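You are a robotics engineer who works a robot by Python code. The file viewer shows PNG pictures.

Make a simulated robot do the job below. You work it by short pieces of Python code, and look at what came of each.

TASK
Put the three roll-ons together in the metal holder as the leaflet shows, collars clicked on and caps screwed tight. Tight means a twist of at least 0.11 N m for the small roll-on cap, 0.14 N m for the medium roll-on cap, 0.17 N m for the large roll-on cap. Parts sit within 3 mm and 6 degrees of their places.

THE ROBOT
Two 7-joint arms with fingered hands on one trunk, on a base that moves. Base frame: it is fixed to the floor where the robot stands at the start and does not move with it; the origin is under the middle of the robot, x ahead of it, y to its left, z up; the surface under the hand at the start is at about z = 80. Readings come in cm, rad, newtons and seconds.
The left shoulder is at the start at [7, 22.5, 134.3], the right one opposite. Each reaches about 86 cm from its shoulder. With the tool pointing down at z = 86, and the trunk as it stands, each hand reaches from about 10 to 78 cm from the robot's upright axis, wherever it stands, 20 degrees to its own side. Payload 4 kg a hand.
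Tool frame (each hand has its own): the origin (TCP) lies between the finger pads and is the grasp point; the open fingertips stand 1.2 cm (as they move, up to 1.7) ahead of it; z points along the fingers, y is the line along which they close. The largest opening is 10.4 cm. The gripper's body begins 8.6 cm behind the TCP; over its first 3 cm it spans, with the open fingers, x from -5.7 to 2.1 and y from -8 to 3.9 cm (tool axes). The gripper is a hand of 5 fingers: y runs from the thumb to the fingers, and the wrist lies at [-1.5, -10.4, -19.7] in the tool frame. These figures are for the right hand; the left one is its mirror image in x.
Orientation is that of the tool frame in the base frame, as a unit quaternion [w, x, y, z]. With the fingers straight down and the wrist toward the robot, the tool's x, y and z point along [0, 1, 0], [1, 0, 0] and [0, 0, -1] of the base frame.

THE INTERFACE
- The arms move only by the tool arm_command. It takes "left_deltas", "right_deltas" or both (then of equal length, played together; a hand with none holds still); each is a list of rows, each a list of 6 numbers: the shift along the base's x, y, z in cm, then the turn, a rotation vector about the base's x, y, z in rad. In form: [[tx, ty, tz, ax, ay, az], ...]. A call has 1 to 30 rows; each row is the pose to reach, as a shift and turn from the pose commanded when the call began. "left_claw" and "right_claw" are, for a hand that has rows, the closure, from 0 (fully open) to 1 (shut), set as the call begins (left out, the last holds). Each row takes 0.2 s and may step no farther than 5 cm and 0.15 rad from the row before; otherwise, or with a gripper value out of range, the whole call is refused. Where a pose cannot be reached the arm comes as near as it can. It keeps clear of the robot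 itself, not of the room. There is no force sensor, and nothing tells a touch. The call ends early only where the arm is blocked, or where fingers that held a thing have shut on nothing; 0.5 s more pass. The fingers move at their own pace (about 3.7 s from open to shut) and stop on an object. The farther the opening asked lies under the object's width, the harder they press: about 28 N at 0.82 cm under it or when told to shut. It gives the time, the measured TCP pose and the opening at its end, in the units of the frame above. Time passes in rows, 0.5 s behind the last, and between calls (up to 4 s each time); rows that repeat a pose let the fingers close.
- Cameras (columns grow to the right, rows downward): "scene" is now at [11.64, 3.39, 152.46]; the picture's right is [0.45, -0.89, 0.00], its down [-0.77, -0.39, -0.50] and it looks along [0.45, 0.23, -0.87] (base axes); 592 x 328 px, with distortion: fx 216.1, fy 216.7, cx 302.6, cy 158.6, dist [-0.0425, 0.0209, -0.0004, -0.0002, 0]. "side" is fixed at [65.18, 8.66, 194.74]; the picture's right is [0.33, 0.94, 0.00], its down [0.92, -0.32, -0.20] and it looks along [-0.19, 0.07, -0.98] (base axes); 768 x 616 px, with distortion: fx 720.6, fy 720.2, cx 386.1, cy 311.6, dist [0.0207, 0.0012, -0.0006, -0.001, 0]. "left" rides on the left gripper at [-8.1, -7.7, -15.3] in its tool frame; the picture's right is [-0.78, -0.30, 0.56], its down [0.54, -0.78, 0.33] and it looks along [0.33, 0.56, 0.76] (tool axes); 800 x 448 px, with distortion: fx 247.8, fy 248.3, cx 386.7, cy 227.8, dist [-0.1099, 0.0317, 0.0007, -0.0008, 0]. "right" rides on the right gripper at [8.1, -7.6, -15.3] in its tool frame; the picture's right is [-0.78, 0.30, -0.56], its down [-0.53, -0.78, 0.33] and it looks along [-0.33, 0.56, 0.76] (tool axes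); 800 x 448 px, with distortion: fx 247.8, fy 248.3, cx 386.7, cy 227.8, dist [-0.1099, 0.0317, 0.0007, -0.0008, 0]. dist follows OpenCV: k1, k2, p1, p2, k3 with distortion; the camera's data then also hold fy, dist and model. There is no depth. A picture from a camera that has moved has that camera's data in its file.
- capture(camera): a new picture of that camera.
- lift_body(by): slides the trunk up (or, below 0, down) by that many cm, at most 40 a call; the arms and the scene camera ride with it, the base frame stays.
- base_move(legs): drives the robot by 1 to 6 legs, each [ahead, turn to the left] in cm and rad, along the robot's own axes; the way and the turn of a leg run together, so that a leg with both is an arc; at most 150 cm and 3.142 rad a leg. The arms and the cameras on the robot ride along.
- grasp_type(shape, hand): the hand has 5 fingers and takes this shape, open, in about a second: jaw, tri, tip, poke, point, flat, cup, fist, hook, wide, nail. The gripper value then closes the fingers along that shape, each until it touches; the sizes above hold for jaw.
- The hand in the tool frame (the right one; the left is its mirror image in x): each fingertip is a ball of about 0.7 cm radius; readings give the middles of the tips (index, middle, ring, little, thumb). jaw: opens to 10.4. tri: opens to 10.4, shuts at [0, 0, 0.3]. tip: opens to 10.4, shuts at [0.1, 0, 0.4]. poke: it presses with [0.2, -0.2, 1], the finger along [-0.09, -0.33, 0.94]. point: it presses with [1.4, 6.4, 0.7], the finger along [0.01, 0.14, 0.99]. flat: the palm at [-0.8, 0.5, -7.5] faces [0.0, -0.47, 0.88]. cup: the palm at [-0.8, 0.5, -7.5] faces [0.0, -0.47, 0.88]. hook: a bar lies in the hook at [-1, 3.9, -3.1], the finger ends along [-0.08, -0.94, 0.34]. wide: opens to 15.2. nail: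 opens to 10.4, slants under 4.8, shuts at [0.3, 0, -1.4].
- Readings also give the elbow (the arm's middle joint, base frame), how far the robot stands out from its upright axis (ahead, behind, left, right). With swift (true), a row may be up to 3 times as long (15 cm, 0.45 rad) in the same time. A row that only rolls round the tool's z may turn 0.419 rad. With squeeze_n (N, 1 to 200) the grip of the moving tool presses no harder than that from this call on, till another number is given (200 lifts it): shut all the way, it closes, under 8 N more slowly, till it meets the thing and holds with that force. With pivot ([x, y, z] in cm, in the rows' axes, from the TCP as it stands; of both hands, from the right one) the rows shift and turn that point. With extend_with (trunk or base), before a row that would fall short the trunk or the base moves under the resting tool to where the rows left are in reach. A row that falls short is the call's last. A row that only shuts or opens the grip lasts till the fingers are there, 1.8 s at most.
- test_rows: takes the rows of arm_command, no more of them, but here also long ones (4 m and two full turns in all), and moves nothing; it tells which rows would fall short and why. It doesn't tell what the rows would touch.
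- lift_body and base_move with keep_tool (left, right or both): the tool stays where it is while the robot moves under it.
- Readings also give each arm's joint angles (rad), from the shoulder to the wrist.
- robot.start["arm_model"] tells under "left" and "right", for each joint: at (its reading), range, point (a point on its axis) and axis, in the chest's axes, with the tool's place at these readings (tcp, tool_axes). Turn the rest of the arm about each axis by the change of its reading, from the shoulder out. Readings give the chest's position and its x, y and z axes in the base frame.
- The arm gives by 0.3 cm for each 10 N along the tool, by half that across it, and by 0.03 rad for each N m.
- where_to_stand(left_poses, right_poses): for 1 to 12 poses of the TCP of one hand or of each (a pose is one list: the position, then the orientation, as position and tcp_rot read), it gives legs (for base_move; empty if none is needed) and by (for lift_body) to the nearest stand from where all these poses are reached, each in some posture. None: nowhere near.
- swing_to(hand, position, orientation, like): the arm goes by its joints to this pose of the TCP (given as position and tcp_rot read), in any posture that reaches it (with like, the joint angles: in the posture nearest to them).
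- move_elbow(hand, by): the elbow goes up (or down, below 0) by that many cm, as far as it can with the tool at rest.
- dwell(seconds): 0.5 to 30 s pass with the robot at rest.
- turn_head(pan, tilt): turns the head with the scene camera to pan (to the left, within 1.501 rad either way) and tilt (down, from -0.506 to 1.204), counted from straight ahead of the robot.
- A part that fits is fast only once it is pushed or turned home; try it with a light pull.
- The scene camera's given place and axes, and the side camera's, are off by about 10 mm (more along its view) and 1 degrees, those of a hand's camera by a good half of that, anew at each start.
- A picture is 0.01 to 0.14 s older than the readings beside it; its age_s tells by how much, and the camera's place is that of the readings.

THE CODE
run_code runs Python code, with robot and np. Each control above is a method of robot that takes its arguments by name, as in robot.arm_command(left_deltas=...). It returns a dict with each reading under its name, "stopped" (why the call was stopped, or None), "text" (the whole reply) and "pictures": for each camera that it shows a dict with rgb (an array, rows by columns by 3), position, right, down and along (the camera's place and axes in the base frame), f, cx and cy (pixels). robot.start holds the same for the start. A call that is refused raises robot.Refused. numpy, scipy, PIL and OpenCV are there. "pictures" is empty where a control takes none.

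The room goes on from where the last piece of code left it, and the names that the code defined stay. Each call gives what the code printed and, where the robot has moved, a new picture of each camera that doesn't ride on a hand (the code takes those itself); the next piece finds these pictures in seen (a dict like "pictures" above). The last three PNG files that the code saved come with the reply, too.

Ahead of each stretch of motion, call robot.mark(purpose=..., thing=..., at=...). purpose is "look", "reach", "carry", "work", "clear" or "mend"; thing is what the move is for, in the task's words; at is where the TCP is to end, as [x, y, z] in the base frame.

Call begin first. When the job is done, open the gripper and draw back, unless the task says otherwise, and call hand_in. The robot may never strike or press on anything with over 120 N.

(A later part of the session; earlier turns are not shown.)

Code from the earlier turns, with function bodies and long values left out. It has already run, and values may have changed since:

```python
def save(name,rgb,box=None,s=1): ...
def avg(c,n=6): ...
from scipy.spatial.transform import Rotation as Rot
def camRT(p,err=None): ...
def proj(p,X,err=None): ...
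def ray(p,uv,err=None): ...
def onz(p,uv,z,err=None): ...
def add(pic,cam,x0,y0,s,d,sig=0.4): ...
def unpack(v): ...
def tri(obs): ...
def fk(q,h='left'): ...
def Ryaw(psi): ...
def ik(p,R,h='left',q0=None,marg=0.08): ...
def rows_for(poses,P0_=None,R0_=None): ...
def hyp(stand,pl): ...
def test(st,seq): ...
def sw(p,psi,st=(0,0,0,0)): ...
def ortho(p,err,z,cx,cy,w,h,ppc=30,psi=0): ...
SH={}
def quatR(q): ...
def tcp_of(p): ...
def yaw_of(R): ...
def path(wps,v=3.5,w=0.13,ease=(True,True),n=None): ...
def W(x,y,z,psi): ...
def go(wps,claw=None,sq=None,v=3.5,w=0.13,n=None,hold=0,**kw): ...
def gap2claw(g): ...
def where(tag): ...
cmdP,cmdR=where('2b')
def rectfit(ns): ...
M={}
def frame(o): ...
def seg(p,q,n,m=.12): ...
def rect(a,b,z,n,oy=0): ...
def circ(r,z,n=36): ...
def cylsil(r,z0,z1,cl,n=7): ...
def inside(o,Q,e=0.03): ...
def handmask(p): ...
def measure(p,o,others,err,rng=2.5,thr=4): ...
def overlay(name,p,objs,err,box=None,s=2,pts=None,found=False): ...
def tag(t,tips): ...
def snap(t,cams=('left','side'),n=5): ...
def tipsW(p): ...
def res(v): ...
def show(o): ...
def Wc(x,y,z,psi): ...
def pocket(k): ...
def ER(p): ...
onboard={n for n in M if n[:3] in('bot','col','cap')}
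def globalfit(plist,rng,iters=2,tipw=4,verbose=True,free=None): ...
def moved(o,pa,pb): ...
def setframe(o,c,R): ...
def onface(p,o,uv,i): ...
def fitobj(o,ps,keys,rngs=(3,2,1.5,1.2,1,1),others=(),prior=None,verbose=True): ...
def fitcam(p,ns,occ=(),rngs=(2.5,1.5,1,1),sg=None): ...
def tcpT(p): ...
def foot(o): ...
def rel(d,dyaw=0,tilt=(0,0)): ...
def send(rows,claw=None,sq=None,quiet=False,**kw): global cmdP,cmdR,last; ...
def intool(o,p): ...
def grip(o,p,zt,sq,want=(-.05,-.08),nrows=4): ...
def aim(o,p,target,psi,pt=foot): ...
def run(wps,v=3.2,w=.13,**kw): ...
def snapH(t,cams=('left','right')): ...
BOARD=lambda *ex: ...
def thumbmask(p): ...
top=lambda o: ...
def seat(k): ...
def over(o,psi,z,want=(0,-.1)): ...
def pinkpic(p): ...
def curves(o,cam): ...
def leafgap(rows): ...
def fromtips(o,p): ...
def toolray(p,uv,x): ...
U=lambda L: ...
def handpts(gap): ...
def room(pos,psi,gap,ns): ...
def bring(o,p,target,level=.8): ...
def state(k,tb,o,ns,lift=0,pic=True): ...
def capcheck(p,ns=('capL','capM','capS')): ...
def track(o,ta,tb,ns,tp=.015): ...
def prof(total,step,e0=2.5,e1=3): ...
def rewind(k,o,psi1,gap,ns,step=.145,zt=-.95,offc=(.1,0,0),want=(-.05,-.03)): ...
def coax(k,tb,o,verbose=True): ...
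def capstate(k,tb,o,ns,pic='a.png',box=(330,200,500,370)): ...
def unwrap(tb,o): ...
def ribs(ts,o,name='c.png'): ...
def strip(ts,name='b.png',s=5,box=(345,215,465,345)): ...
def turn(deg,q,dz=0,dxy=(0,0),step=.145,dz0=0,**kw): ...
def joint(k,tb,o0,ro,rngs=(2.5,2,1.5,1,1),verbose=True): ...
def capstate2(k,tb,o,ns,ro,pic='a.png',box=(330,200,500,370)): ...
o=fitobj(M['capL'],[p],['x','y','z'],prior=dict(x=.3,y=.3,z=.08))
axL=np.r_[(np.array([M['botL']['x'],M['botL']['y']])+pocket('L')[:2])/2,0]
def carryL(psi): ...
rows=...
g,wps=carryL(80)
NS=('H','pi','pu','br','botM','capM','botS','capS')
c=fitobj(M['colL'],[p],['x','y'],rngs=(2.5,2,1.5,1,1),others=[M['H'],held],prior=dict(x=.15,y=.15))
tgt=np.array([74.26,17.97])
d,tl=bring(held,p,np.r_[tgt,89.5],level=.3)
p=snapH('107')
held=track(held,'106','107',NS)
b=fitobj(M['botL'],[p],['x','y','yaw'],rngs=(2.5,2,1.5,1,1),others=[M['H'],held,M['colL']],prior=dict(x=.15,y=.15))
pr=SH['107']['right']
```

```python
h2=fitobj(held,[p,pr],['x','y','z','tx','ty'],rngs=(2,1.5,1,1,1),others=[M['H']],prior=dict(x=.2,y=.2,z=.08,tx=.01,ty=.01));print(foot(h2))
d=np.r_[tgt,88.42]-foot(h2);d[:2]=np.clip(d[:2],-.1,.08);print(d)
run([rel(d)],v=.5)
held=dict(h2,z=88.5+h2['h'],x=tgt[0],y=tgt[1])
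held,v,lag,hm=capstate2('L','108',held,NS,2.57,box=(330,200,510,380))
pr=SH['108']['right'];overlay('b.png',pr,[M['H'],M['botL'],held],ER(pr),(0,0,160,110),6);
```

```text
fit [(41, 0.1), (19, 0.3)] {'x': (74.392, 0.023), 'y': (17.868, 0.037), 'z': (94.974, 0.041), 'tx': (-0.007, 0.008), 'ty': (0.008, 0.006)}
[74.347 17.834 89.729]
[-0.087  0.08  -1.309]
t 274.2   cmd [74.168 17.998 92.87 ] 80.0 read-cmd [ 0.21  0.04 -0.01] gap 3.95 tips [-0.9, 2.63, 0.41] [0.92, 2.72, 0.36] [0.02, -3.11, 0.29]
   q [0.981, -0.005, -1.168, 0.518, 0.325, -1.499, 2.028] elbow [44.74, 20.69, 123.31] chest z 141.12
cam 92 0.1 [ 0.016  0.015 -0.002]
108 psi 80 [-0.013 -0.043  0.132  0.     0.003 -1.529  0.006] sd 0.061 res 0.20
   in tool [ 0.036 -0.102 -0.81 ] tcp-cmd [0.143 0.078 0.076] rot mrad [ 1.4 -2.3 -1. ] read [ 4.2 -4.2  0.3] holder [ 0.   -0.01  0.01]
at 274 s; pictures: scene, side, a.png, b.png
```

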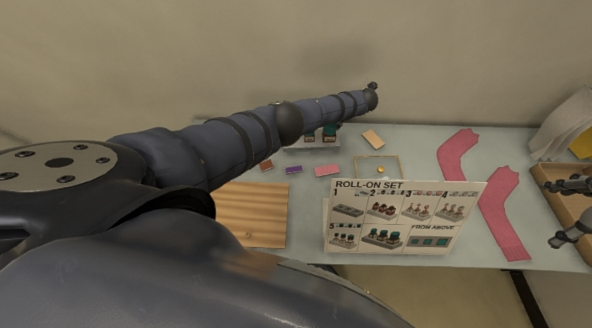

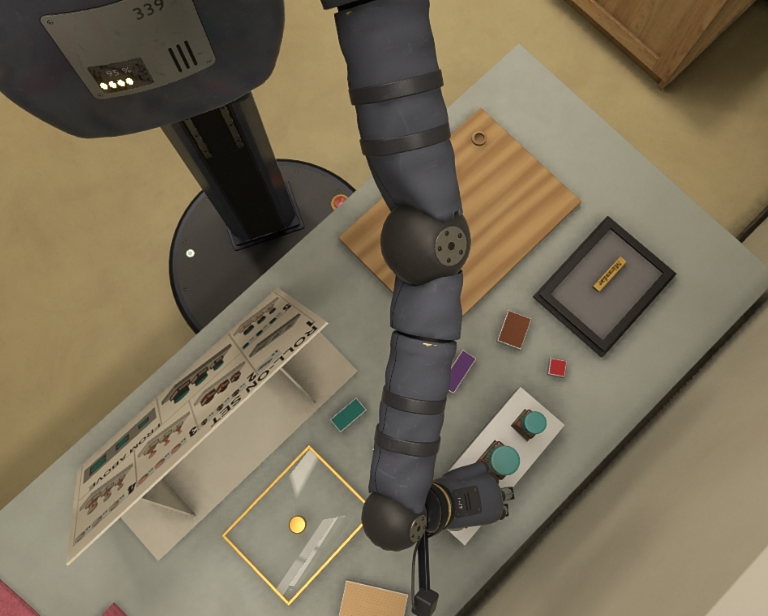

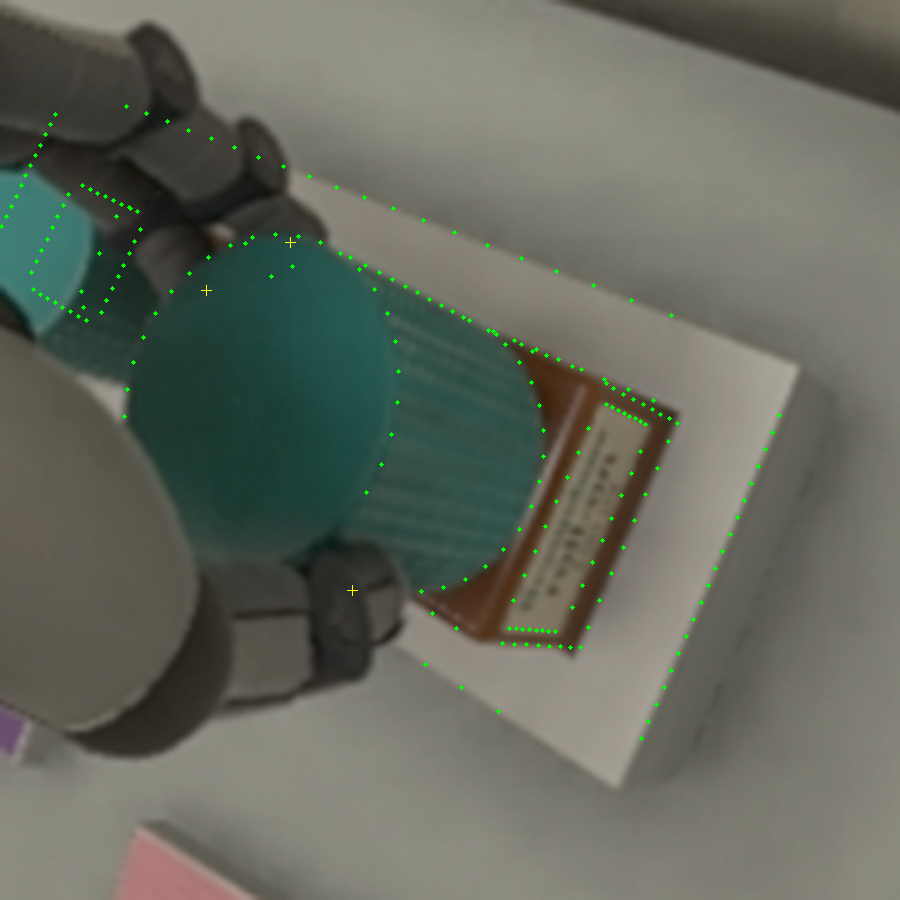

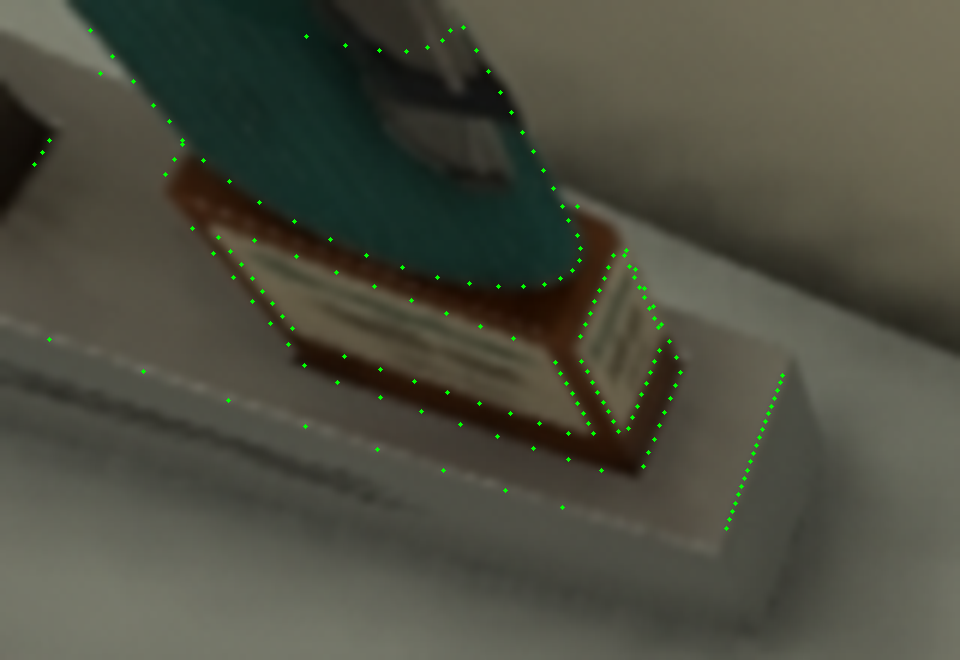

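```python
robot.mark(purpose='work',thing='large roll-on cap',at=[float(cmdP[0]),float(cmdP[1]),92.4])
BX=(330,200,510,380)
turn(-152,(.03,-.08),dz=-.13,dxy=(-.02,.08),dz0=-.06)
held,v,lag,hm=capstate2('L','109',dict(held,z=held['z']-.12),NS,2.57,box=BX)
def rstrip(ts,name='b.png'): save(name,255*(np.concatenate([SH[t]['right']['rgb'][:95,10:125] for t in ts],1)/255.)**.7,None,5)
rstrip(['108','109'])
```

```text
t 278.9   cmd [74.101 17.919 92.68 ] -72.0 read-cmd [0.33 0.02 0.06] gap 3.95 tips [-0.9, 2.63, 0.41] [0.92, 2.72, 0.36] [-0.11, -3.17, 0.3]
   q [1.019, 0.33, -1.271, 0.511, 1.922, -0.967, -1.431] elbow [44.1, 31.51, 124.95] chest z 141.12
cam 195 0.2 [-0.009  0.032 -0.038]
109 psi -72 [-0.075 -0.013 -0.49   0.003 -0.    -1.703  0.001] sd 0.050 res 0.20
   in tool [ 0.018 -0.12  -0.834] tcp-cmd [ 0.096 -0.041  0.062] rot mrad [0.  6.1 1.5] read [-3.5  5.6  1. ] holder [ 0.   -0.02  0.1 ]
at 279 s; pictures: scene, side, a.png, b.png
```

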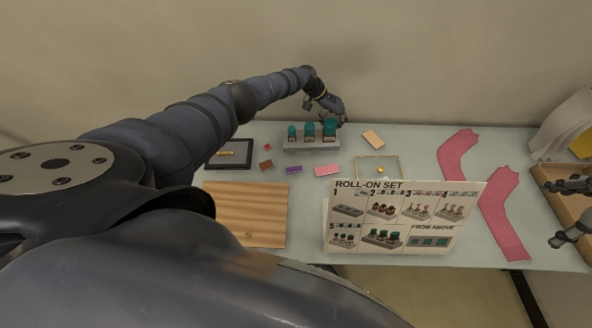

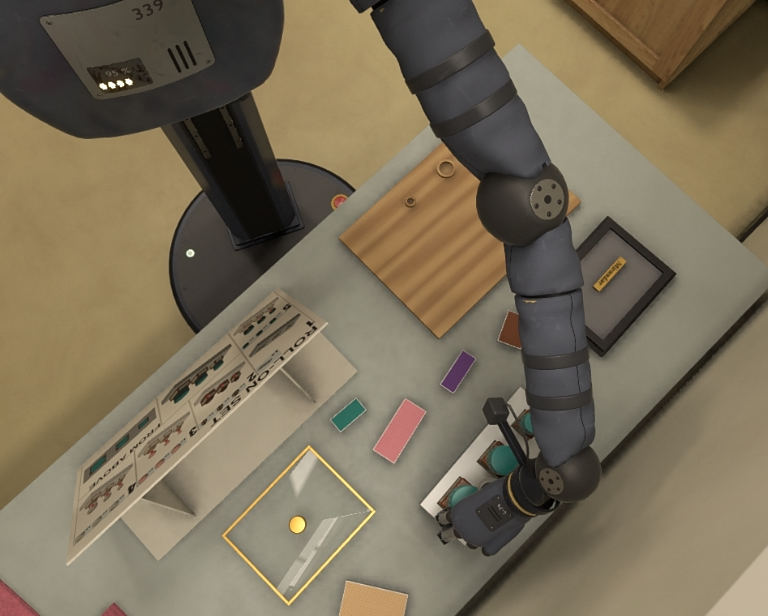

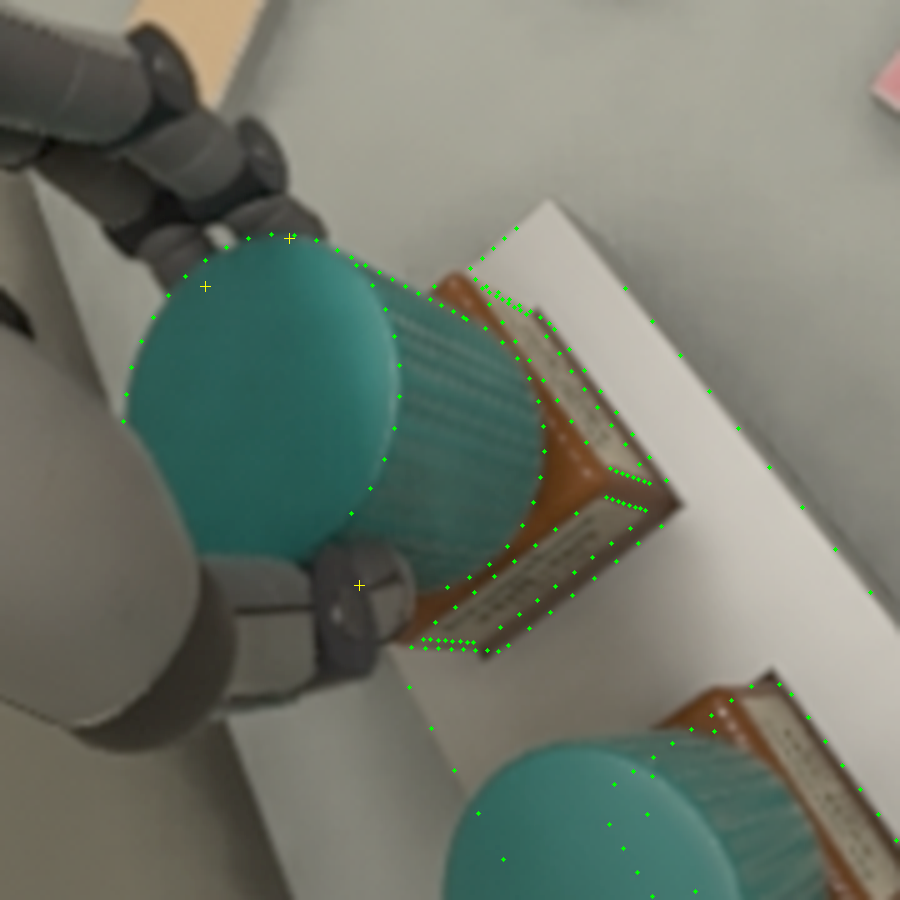

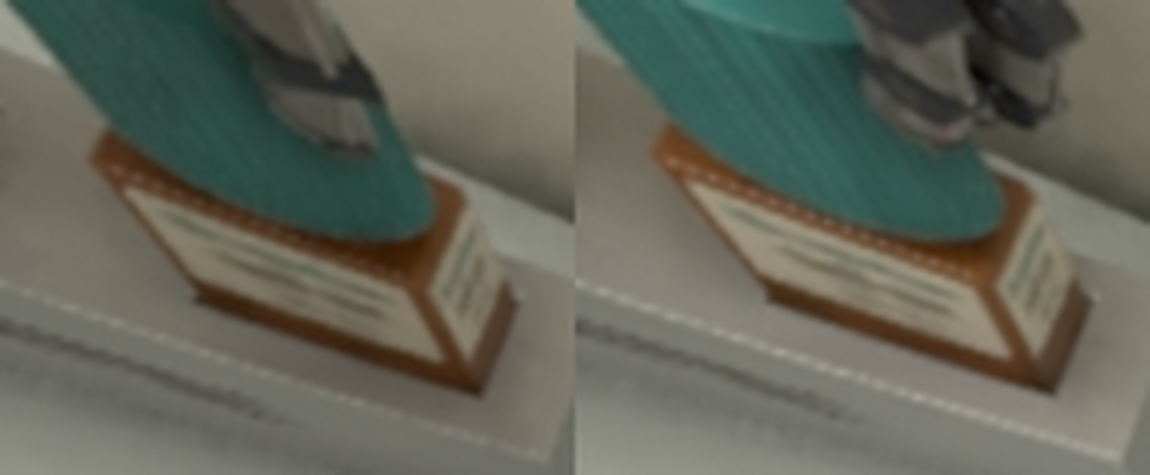

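```python
def centred(fn): return dict(held,x=pocket('L')[0],y=pocket('L')[1]-.01,z=M['botL']['z']+fn+held['h'],tx=0.,ty=0.)
held=centred(-1.67)
rewind('L',held,80,6.2,['capM'],zt=-.85,want=(.0,-.06),offc=(.12,.04,0))
held,v,lag,hm=capstate2('L','110',held,NS,2.57,pic=None)
assert np.linalg.norm(intool(held,SH['110']['left'])[:2])<.25
send([[0]*6],claw=1,sq=18,quiet=True)
held,v,lag,hm=capstate2('L','111',held,NS,2.57,pic=None)
turn(-152,(0,-.06),dz=-.17,dxy=(0,.04))
held,v,lag,hm=capstate2('L','112',dict(held,z=held['z']-.12),NS,2.57,box=BX)
rstrip(['110','111','112'])
```

```text
room ('capM', 1.45)
t 280.4   cmd [74.101 17.919 92.68 ] -72.0 read-cmd [0.18 0.04 0.  ] gap 6.4 tips [-0.94, 3.8, 0.34] [0.94, 3.75, 0.39] [0.0, -3.99, 0.28]
t 285.1   cmd [74.148 18.038 92.758] 80.0 read-cmd [ 0.21  0.   -0.04] gap 6.4 tips [-0.94, 3.8, 0.34] [0.94, 3.75, 0.39] [0.0, -3.99, 0.28]
   q [1.009, 0.009, -1.281, 0.517, 0.445, -1.484, 2.054] elbow [45.22, 20.84, 124.34] chest z 141.11
cam 100 0.2 [-0.005 -0.02  -0.028]
110 psi 80 [-0.036  0.023 -0.054  0.001  0.002 -1.702  0.009] sd 0.056 res 0.20
   in tool [-0.001 -0.13  -0.805] tcp-cmd [0.104 0.131 0.022] rot mrad [-3.3 -0.4  1.8] read [-3.8  2.3  2.3] holder [ 0.   -0.    0.02]
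t 286.8   cmd [74.148 18.038 92.758] 80.0 read-cmd [ 0.23 -0.02 -0.07] gap 4.15 tips [-0.92, 2.76, 0.38] [0.86, 2.65, 0.33] [-0.02, -3.27, 0.31]
cam 93 0.2 [-0.021  0.055  0.051]
111 psi 80 [-0.046  0.002 -0.171  0.003  0.003 -1.722  0.004] sd 0.057 res 0.20
   in tool [ 0.007 -0.15  -0.898] tcp-cmd [ 0.107  0.123 -0.097] rot mrad [-2.7  0.6 -0.8] read [-2.   0.2  0.3] holder [ 0.01 -0.01  0.09]
t 291.5   cmd [74.156 17.962 92.588] -72.0 read-cmd [0.27 0.05 0.13] gap 4.07 tips [-0.92, 2.76, 0.38] [0.86, 2.65, 0.33] [-0.02, -3.27, 0.31]
   q [1.037, 0.325, -1.34, 0.487, 2.004, -0.958, -1.463] elbow [44.65, 31.26, 125.22] chest z 141.11
cam 193 0.2 [-0.076 -0.04   0.005]
112 psi -72 [ 0.034  0.056 -1.316 -0.005  0.007 -1.842 -0.   ] sd 0.050 res 0.20
   in tool [ 0.059 -0.097 -0.841] tcp-cmd [0.13  0.02  0.007] rot mrad [-5.4  1.7 -1.7] read [-6.6  3.  -1. ] holder [ 0.01 -0.02  0.05]
at 292 s; pictures: scene, side, a.png, b.png
```

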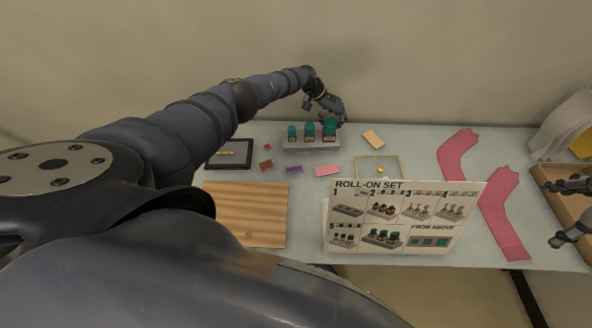

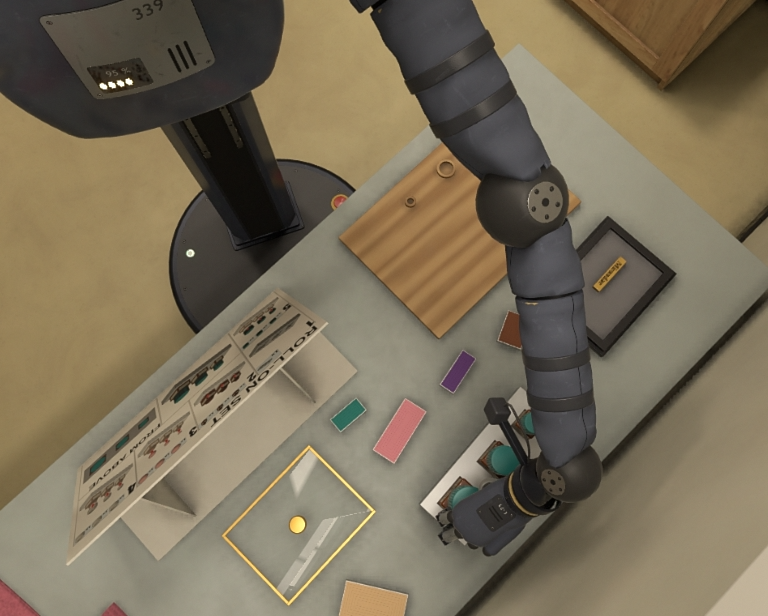

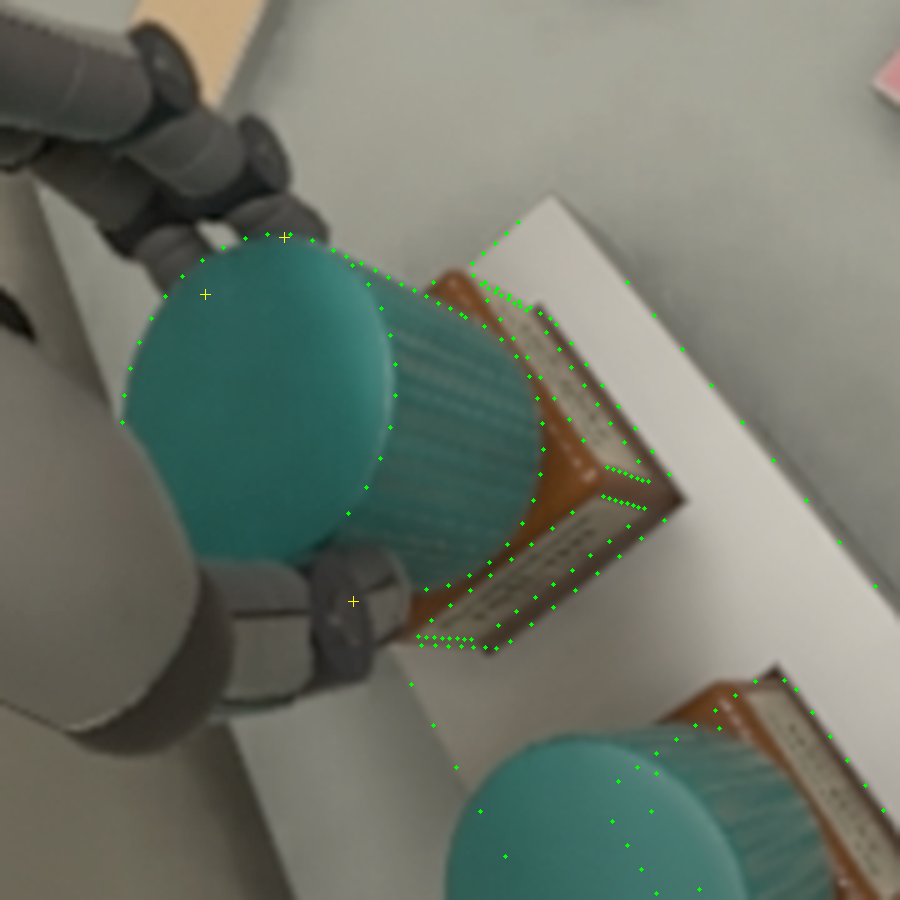

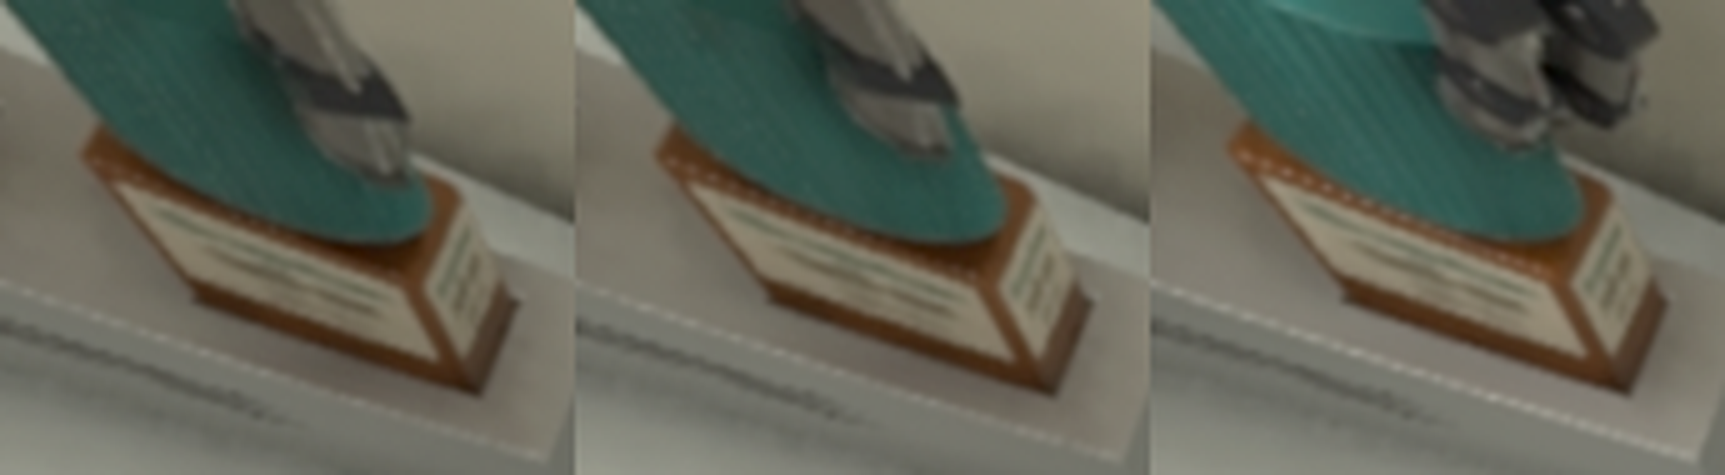

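```python
held=centred(-1.83)
rewind('L',held,78,6.2,['capM'],zt=-.85,want=(.0,-.06),offc=(.12,.06,0))
held,v,lag,hm=capstate2('L','113',held,NS,2.57,pic=None)
assert np.linalg.norm(intool(held,SH['113']['left'])[:2])<.25
send([[0]*6],claw=1,sq=18,quiet=True)
held,v,lag,hm=capstate2('L','114',held,NS,2.57,pic=None)
turn(-148,(0,-.06),dz=-.16,dxy=(0,.04))
held,v,lag,hm=capstate2('L','115',dict(held,z=held['z']-.12),NS,2.57,box=BX)
rstrip(['113','114','115'])
```

```text
room ('capM', 1.37)
t 293.0   cmd [74.156 17.962 92.588] -72.0 read-cmd [0.27 0.1  0.11] gap 6.33 tips [-0.93, 3.76, 0.43] [0.88, 3.78, 0.42] [-0.02, -3.91, 0.26]
t 297.5   cmd [74.15  18.017 92.598] 78.0 read-cmd [0.26 0.01 0.09] gap 6.32 tips [-0.93, 3.76, 0.43] [0.88, 3.78, 0.42] [-0.02, -3.91, 0.26]
   q [1.012, 0.016, -1.318, 0.531, 0.468, -1.468, 2.044] elbow [45.11, 21.29, 123.81] chest z 141.13
cam 97 0.2 [-0.076  0.088  0.036]
113 psi 78 [ 0.077  0.04  -0.086  0.004  0.005 -1.839  0.007] sd 0.058 res 0.20
   in tool [ 0.01   0.015 -0.869] tcp-cmd [ 0.208  0.015 -0.02 ] rot mrad [-0.6  2.6  5.5] read [-2.   0.2  7.1] holder [ 0.02 -0.    0.17]
t 299.2   cmd [74.15  18.017 92.598] 78.0 read-cmd [ 0.35  0.03 -0.1 ] gap 4.2 tips [-0.95, 2.7, 0.34] [0.74, 2.76, 0.37] [0.05, -3.01, 0.32]
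cam 100 0.2 [-0.013  0.033  0.013]
114 psi 78 [ 0.084 -0.015 -0.115  0.005  0.006 -1.85   0.001] sd 0.057 res 0.10
   in tool [-0.07  -0.089 -0.89 ] tcp-cmd [ 0.16   0.078 -0.059] rot mrad [0.2 3.6 1.6] read [0.2 2.  5.1] holder [ 0.01 -0.01  0.05]
t 303.6   cmd [74.158 17.942 92.438] -70.0 read-cmd [ 0.32 -0.08 -0.01] gap 4.12 tips [-0.95, 2.7, 0.34] [0.85, 2.7, 0.36] [-0.09, -3.14, 0.23]
   q [1.033, 0.347, -1.363, 0.538, 2.004, -0.913, -1.407] elbow [44.4, 31.97, 125.15] chest z 141.2
cam 190 0.3 [-0.07   0.021 -0.028]
115 psi -70 [-0.012 -0.035 -1.309  0.004  0.003 -1.988 -0.001] sd 0.049 res 0.20
   in tool [-0.048 -0.059 -0.882] tcp-cmd [ 0.16  -0.008 -0.03 ] rot mrad [-2.9  1.7 -0.9] read [-3.9 -0.7 -1.3] holder [ 0.   -0.02  0.12]
at 304 s; pictures: scene, side, a.png, b.png
```

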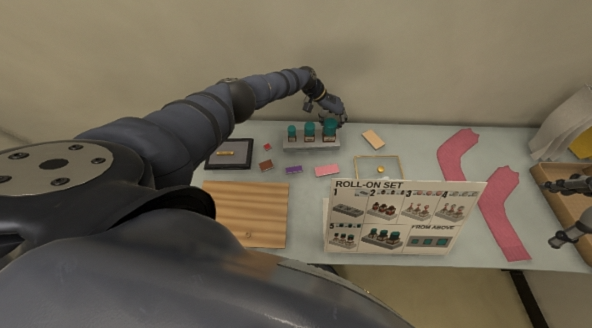

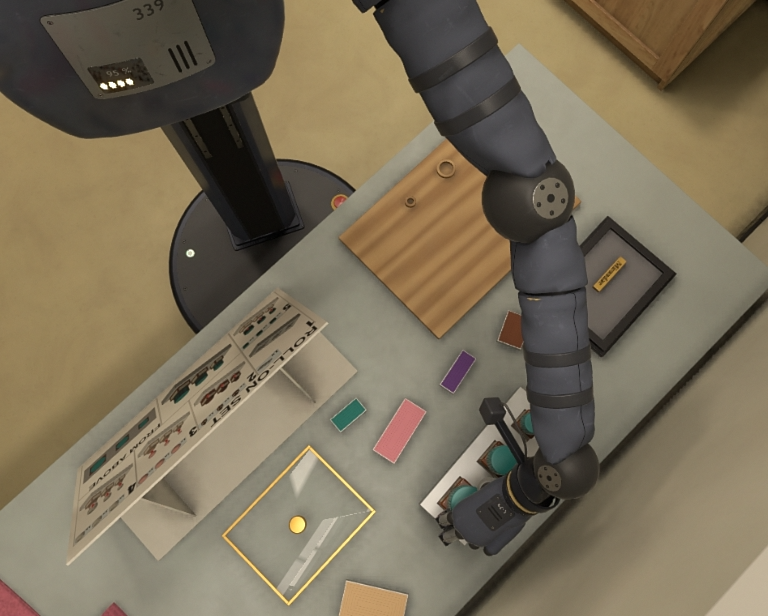

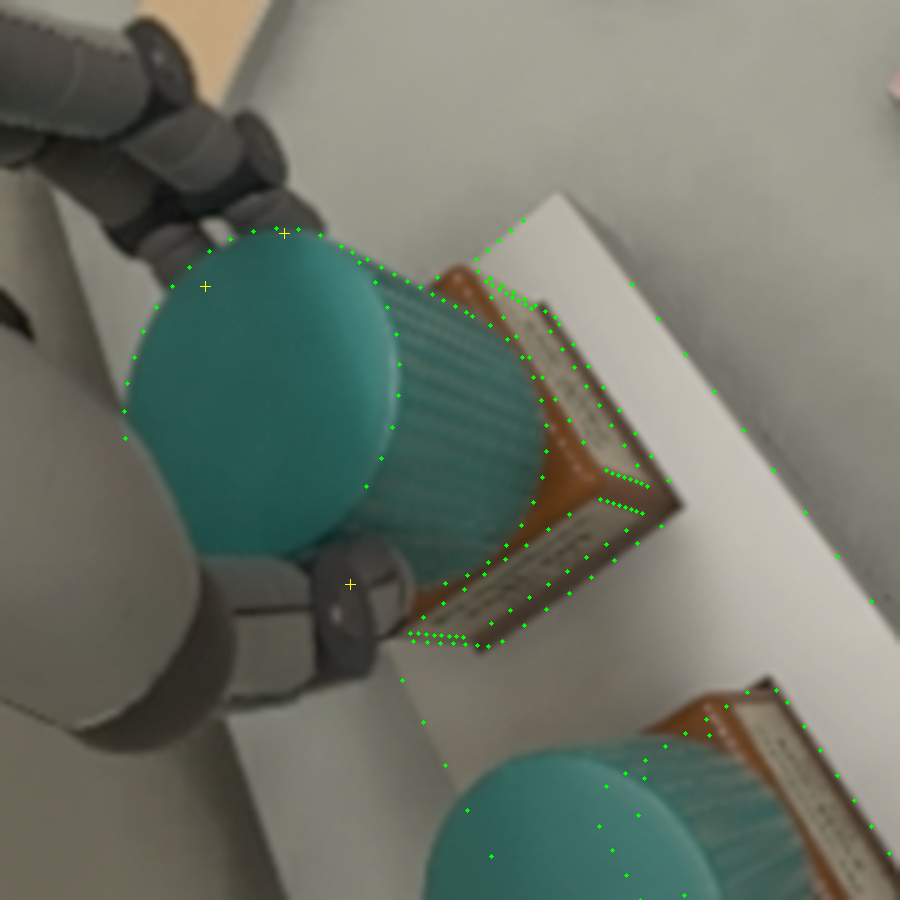

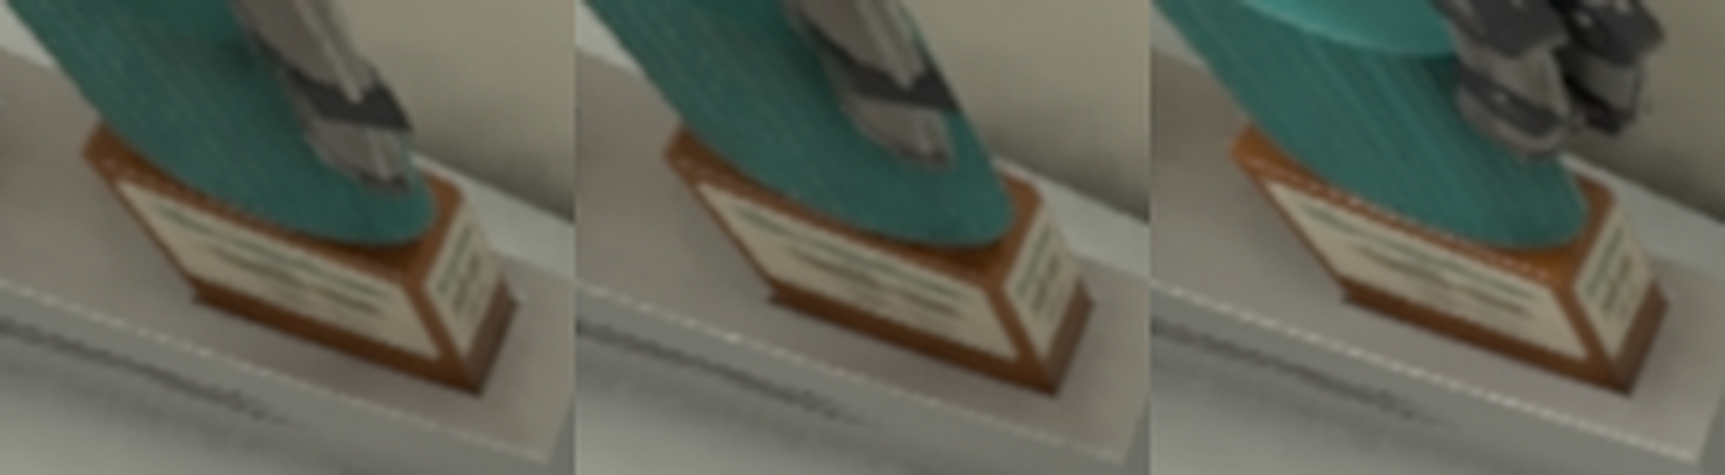

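```python
held=centred(-1.97)
rewind('L',held,72,6.2,['capM'],zt=-.88,want=(.0,-.06),offc=(.15,.05,-.03))
held,v,lag,hm=capstate2('L','116',held,NS,2.57,pic=None)
assert np.linalg.norm(intool(held,SH['116']['left'])[:2])<.25
send([[0]*6],claw=1,sq=18,quiet=True)
held,v,lag,hm=capstate2('L','117',held,NS,2.57,pic=None)
turn(-106,(0,-.06),dz=-.13,dxy=(0,.03),step=.125)
held,v,lag,hm=capstate2('L','118',dict(held,z=held['z']-.06),NS,2.57,box=BX)
rstrip(['116','117','118'])
```

```text
room ('capM', 1.29)
t 305.1   cmd [74.158 17.942 92.438] -70.0 read-cmd [ 0.31 -0.11 -0.05] gap 6.13 tips [-0.97, 3.84, 0.38] [0.81, 3.81, 0.42] [-0.03, -3.92, 0.25]
t 309.4   cmd [74.126 18.026 92.458] 72.0 read-cmd [ 0.31 -0.12  0.01] gap 6.13 tips [-0.97, 3.84, 0.38] [0.81, 3.81, 0.42] [-0.03, -3.92, 0.25]
   q [0.997, 0.086, -1.356, 0.667, 0.464, -1.456, 2.012] elbow [44.82, 23.33, 123.5] chest z 141.24
cam 116 0.2 [-0.04   0.011 -0.021]
116 psi 72 [ 0.031 -0.024 -1.238  0.001  0.003 -1.938  0.008] sd 0.069 res 0.20
   in tool [ 0.023 -0.042 -0.872] tcp-cmd [0.208 0.002 0.018] rot mrad [-0.4 -1.7  1.2] read [-2.6 -3.6  1. ] holder [ 0.   -0.    0.02]
t 310.9   cmd [74.126 18.026 92.458] 72.0 read-cmd [0.37 0.04 0.03] gap 4.21 tips [-1.05, 2.78, 0.38] [0.86, 2.84, 0.4] [0.01, -3.06, 0.33]
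cam 109 0.2 [-0.045 -0.002  0.041]
117 psi 72 [ 0.017 -0.038 -1.288  0.003  0.004 -1.954  0.005] sd 0.070 res 0.20
   in tool [-0.01  -0.079 -0.954] tcp-cmd [ 0.177  0.028 -0.083] rot mrad [ 0.5 -2.2 -1.5] read [-0.6 -3.9  1. ] holder [ 0.01 -0.    0.05]
t 314.8   cmd [74.157 17.965 92.328] -34.0 read-cmd [0.39 0.02 0.01] gap 4.11 tips [-0.91, 2.8, 0.38] [0.92, 2.7, 0.42] [-0.62, -3.07, 0.36]
   q [1.164, 0.525, -1.84, 1.026, 1.517, -0.34, -0.026] elbow [43.78, 37.23, 128.9] chest z 141.29
cam 174 0.3 [-0.066 -0.001  0.009]
118 psi -33 [ 0.036 -0.021 -1.917 -0.001  0.003 -2.066 -0.006] sd 0.056 res 0.20
   in tool [-0.155 -0.087 -0.943] tcp-cmd [ 0.303  0.117 -0.065] rot mrad [-6.7  1.9 15.2] read [-8.  -2.  12.5] holder [ 0.03 -0.   -0.22]
at 315 s; pictures: scene, side, a.png, b.png
```

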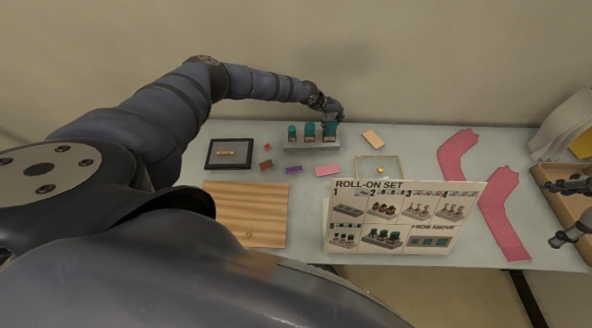

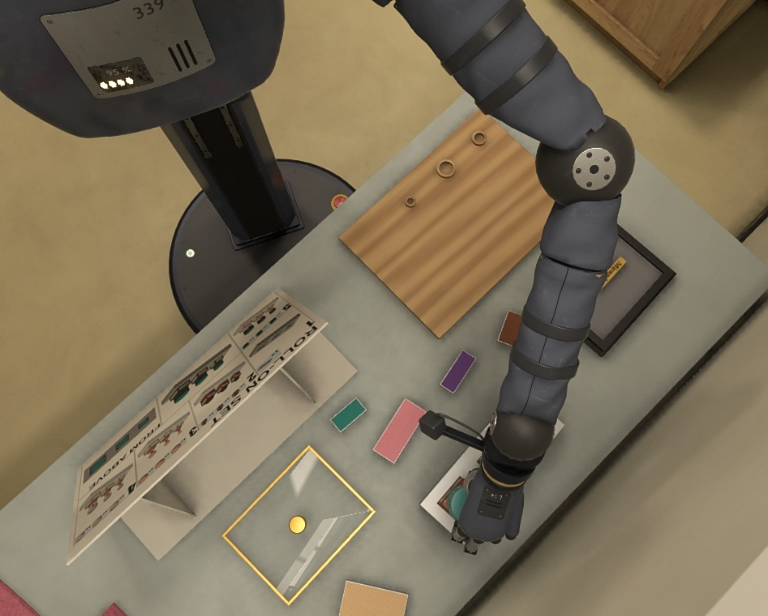

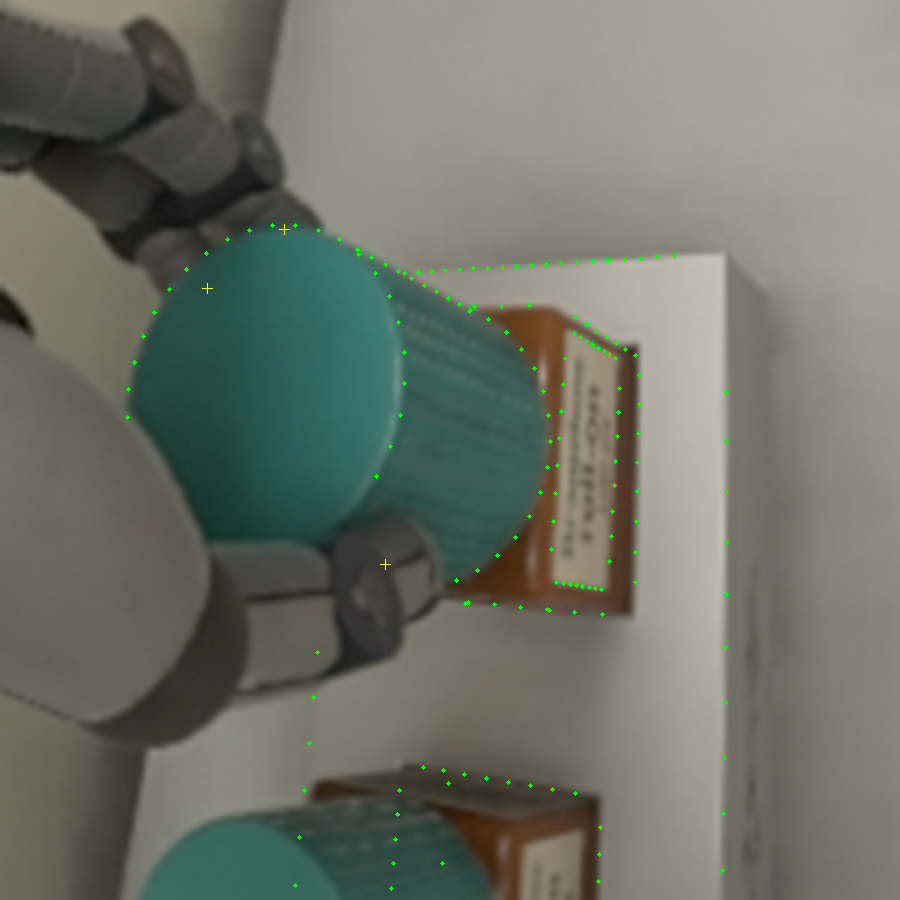

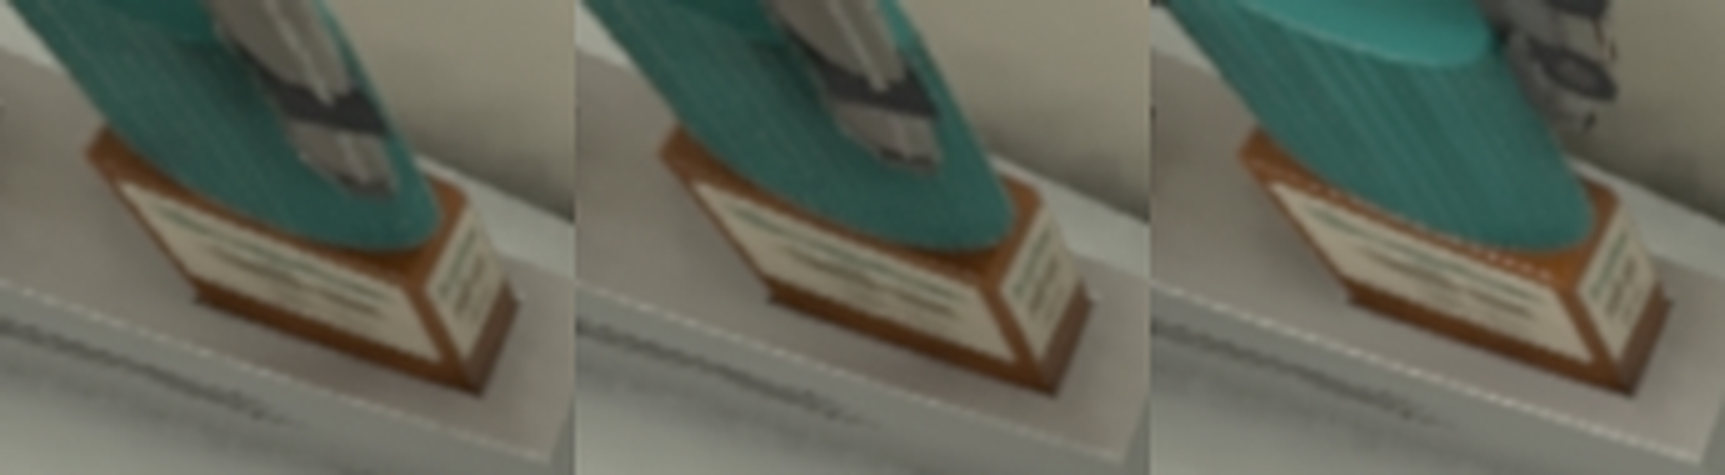

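```python
for g_ in (6.5,7,8): print(g_,room(cmdP+[.2,0,0],-34,g_,['capM']))
robot.mark(purpose='clear',thing='large roll-on cap',at=[55.,28.,104.])
gp=max(g_ for g_ in (6.2,6.5,7) if room(cmdP+[.2,0,0],-34,g_,['capM'])[1]>.8)
send([[0]*6],claw=gap2claw(gp))
held,v,lag,hm=capstate2('L','119',held,NS,2.57,box=BX)
rstrip(['117','118','119'])
```

```text
6.5 ('capM', 2.02)
7 ('capM', 1.87)
8 ('capM', 1.61)
t 316.3   cmd [74.157 17.965 92.328] -34.0 read-cmd [0.4  0.02 0.1 ] gap 7.07 tips [-0.96, 4.23, 0.42] [0.86, 4.26, 0.35] [0.05, -4.26, 0.29]
   q [1.162, 0.531, -1.831, 1.033, 1.531, -0.344, -0.058] elbow [43.52, 37.98, 129.28] chest z 141.28
cam 181 0.2 [ 0.011 -0.017 -0.003]
119 psi -34 [ 0.025 -0.022 -1.845 -0.001  0.003 -2.042 -0.005] sd 0.047 res 0.20
   in tool [-0.014 -0.057 -0.854] tcp-cmd [0.188 0.016 0.049] rot mrad [-5.  -0.2  0.5] read [-6.2 -1.1 -0.9] holder [ 0.02 -0.   -0.15]
at 316 s; pictures: scene, side, a.png, b.png
```

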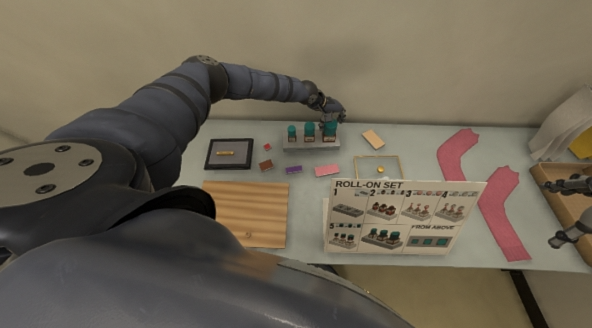

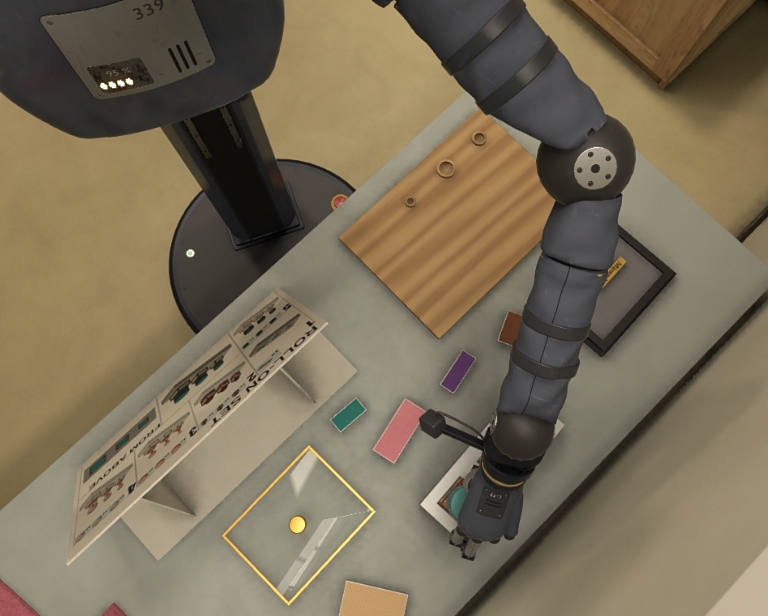

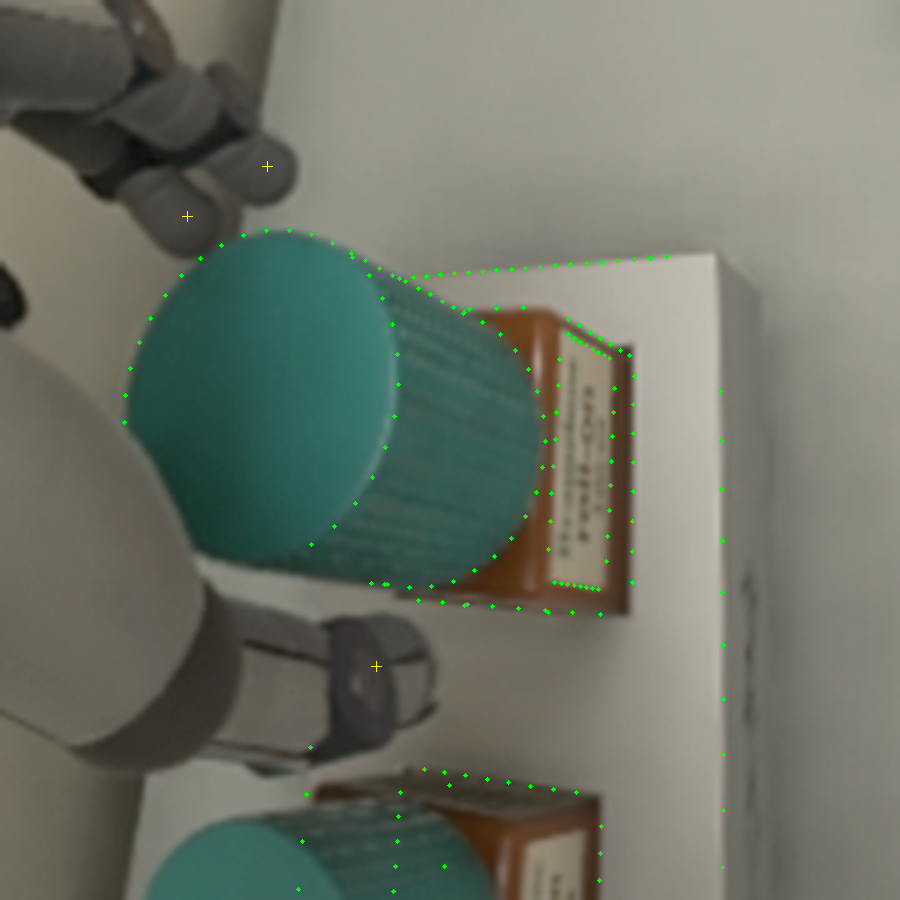

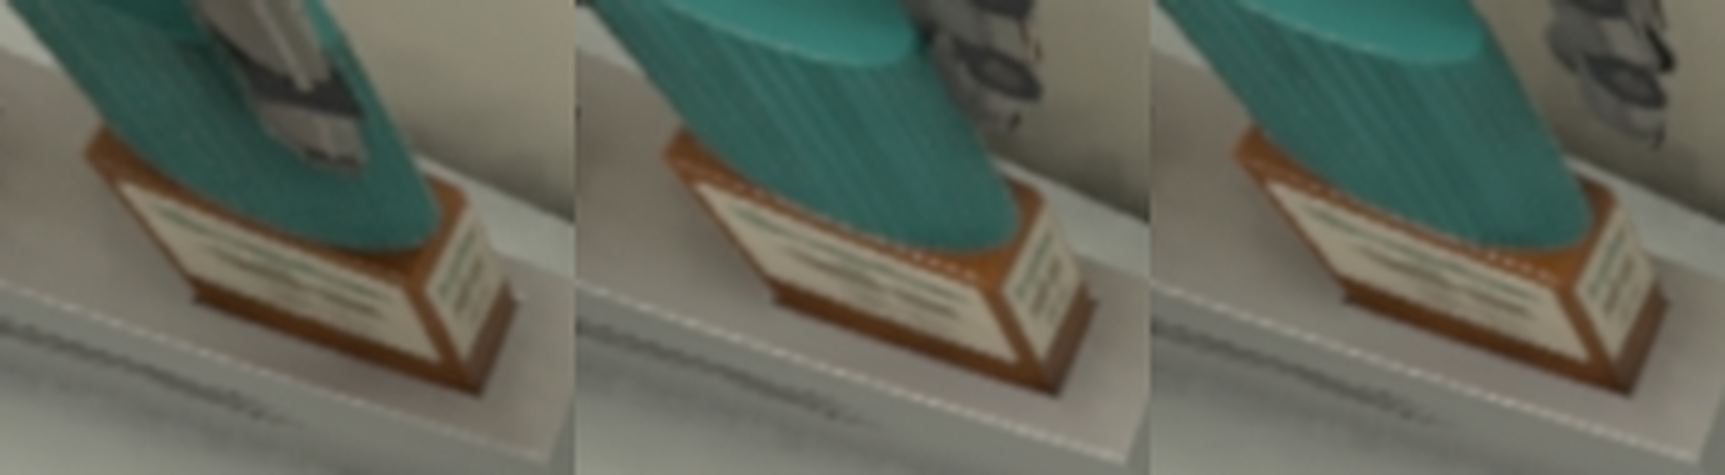

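```python
M['capL']=dict(held)
robot.mark(purpose='clear',thing='large roll-on cap',at=[56.,31.,101.])
wps=[rel([0,0,2.8]),W(cmdP[0]-4,cmdP[1]+2,98.5,-27),W(56,31,101,0)]
rows=path(wps,3.0,.13);print(len(rows),leafgap(rows))
mm=min((room(cmdP+r[:3]+[.2,0,0],yaw_of(Rot.from_rotvec(r[3:]).as_matrix()@cmdR),7,['capS','capM','capL']) for r in rows),key=lambda v:v[1]);print(mm)
assert leafgap(rows)>4 and mm[1]>.6
run(wps,3.0,claw=0.)
p=snapH('120',('left','right','side','scene'))
fitcam(p,('H','pi','pu','br'))
sd=SH['120']['side']
h=fitobj(M['H'],[sd],['x','y','yaw'],rngs=(3,2,1,1),others=[M['bot'+j] for j in'LMS']+[M['cap'+j] for j in 'LMS'])
obs=[]
for k,ro in (('S',1.6),('M',2.05),('L',2.57)):
    v,(b,c)=joint(k,'120',M['cap'+k],ro);obs+=[b,c]
    fitobj(b,[p],['x','y','z','yaw'],rngs=(2,1.5,1,1),others=[M['H'],c],prior=dict(x=.1,y=.1,z=.5))
uv=proj(p,np.array([top(M['capM'])-[0,0,5]]),ER(p))[0];print(uv)
bx=(int(max(0,uv[0]-130)),int(max(0,uv[1]-100)),int(min(800,uv[0]+130)),int(min(448,uv[1]+100)))
save('a.png',255*(p['rgb']/255.)**.8,bx,4)
save('b.png',sd['rgb'],(400,370,590,560),5)
save('c.png',SH['120']['scene']['rgb'],(260,100,500,270),5)
```

```text
12 13.610833767265898
('capL', 0.97)
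t 319.2   cmd [ 56.  31. 101.] -0.0 read-cmd [ 0.19 -0.12 -0.19] gap 9.65 tips [-0.99, 5.69, 0.27] [0.88, 5.84, 0.41] [-0.08, -6.05, 0.11]
   q [1.031, 1.248, -1.669, 2.047, 0.396, -0.827, 1.33] elbow [27.61, 53.08, 134.5] chest z 141.26
cam 175 0.15 [-0.001  0.088  0.016]
fit [(129, 0.1)] {'x': (70.666, 0.012), 'y': (24.479, 0.012), 'yaw': (29.04, 0.115)}
120 psi -0 [ 0.003 -0.045 -1.744 -0.005  0.008 -2.01   0.004] sd 0.077 res 0.30
fit [(50, 0.4)] {'x': (66.719, 0.082), 'y': (31.418, 0.055), 'z': (89.203, 0.159), 'yaw': (26.947, 1.8)}
120 psi -0 [ 0.007 -0.023 -1.376  0.003 -0.009 -2.002 -0.   ] sd 0.058 res 0.10
fit [(51, 0.1)] {'x': (70.286, 0.082), 'y': (25.178, 0.022), 'z': (89.602, 0.129), 'yaw': (27.714, 0.628)}
120 psi -0 [ 0.007 -0.011 -1.128  0.006 -0.002 -2.091 -0.001] sd 0.047 res 0.20
fit [(76, 0.2)] {'x': (74.263, 0.08), 'y': (18.015, 0.02), 'z': (90.032, 0.112), 'yaw': (27.958, 0.419)}
[440.772 192.536]
at 324 s; pictures: scene, side, a.png, b.png, c.png
```

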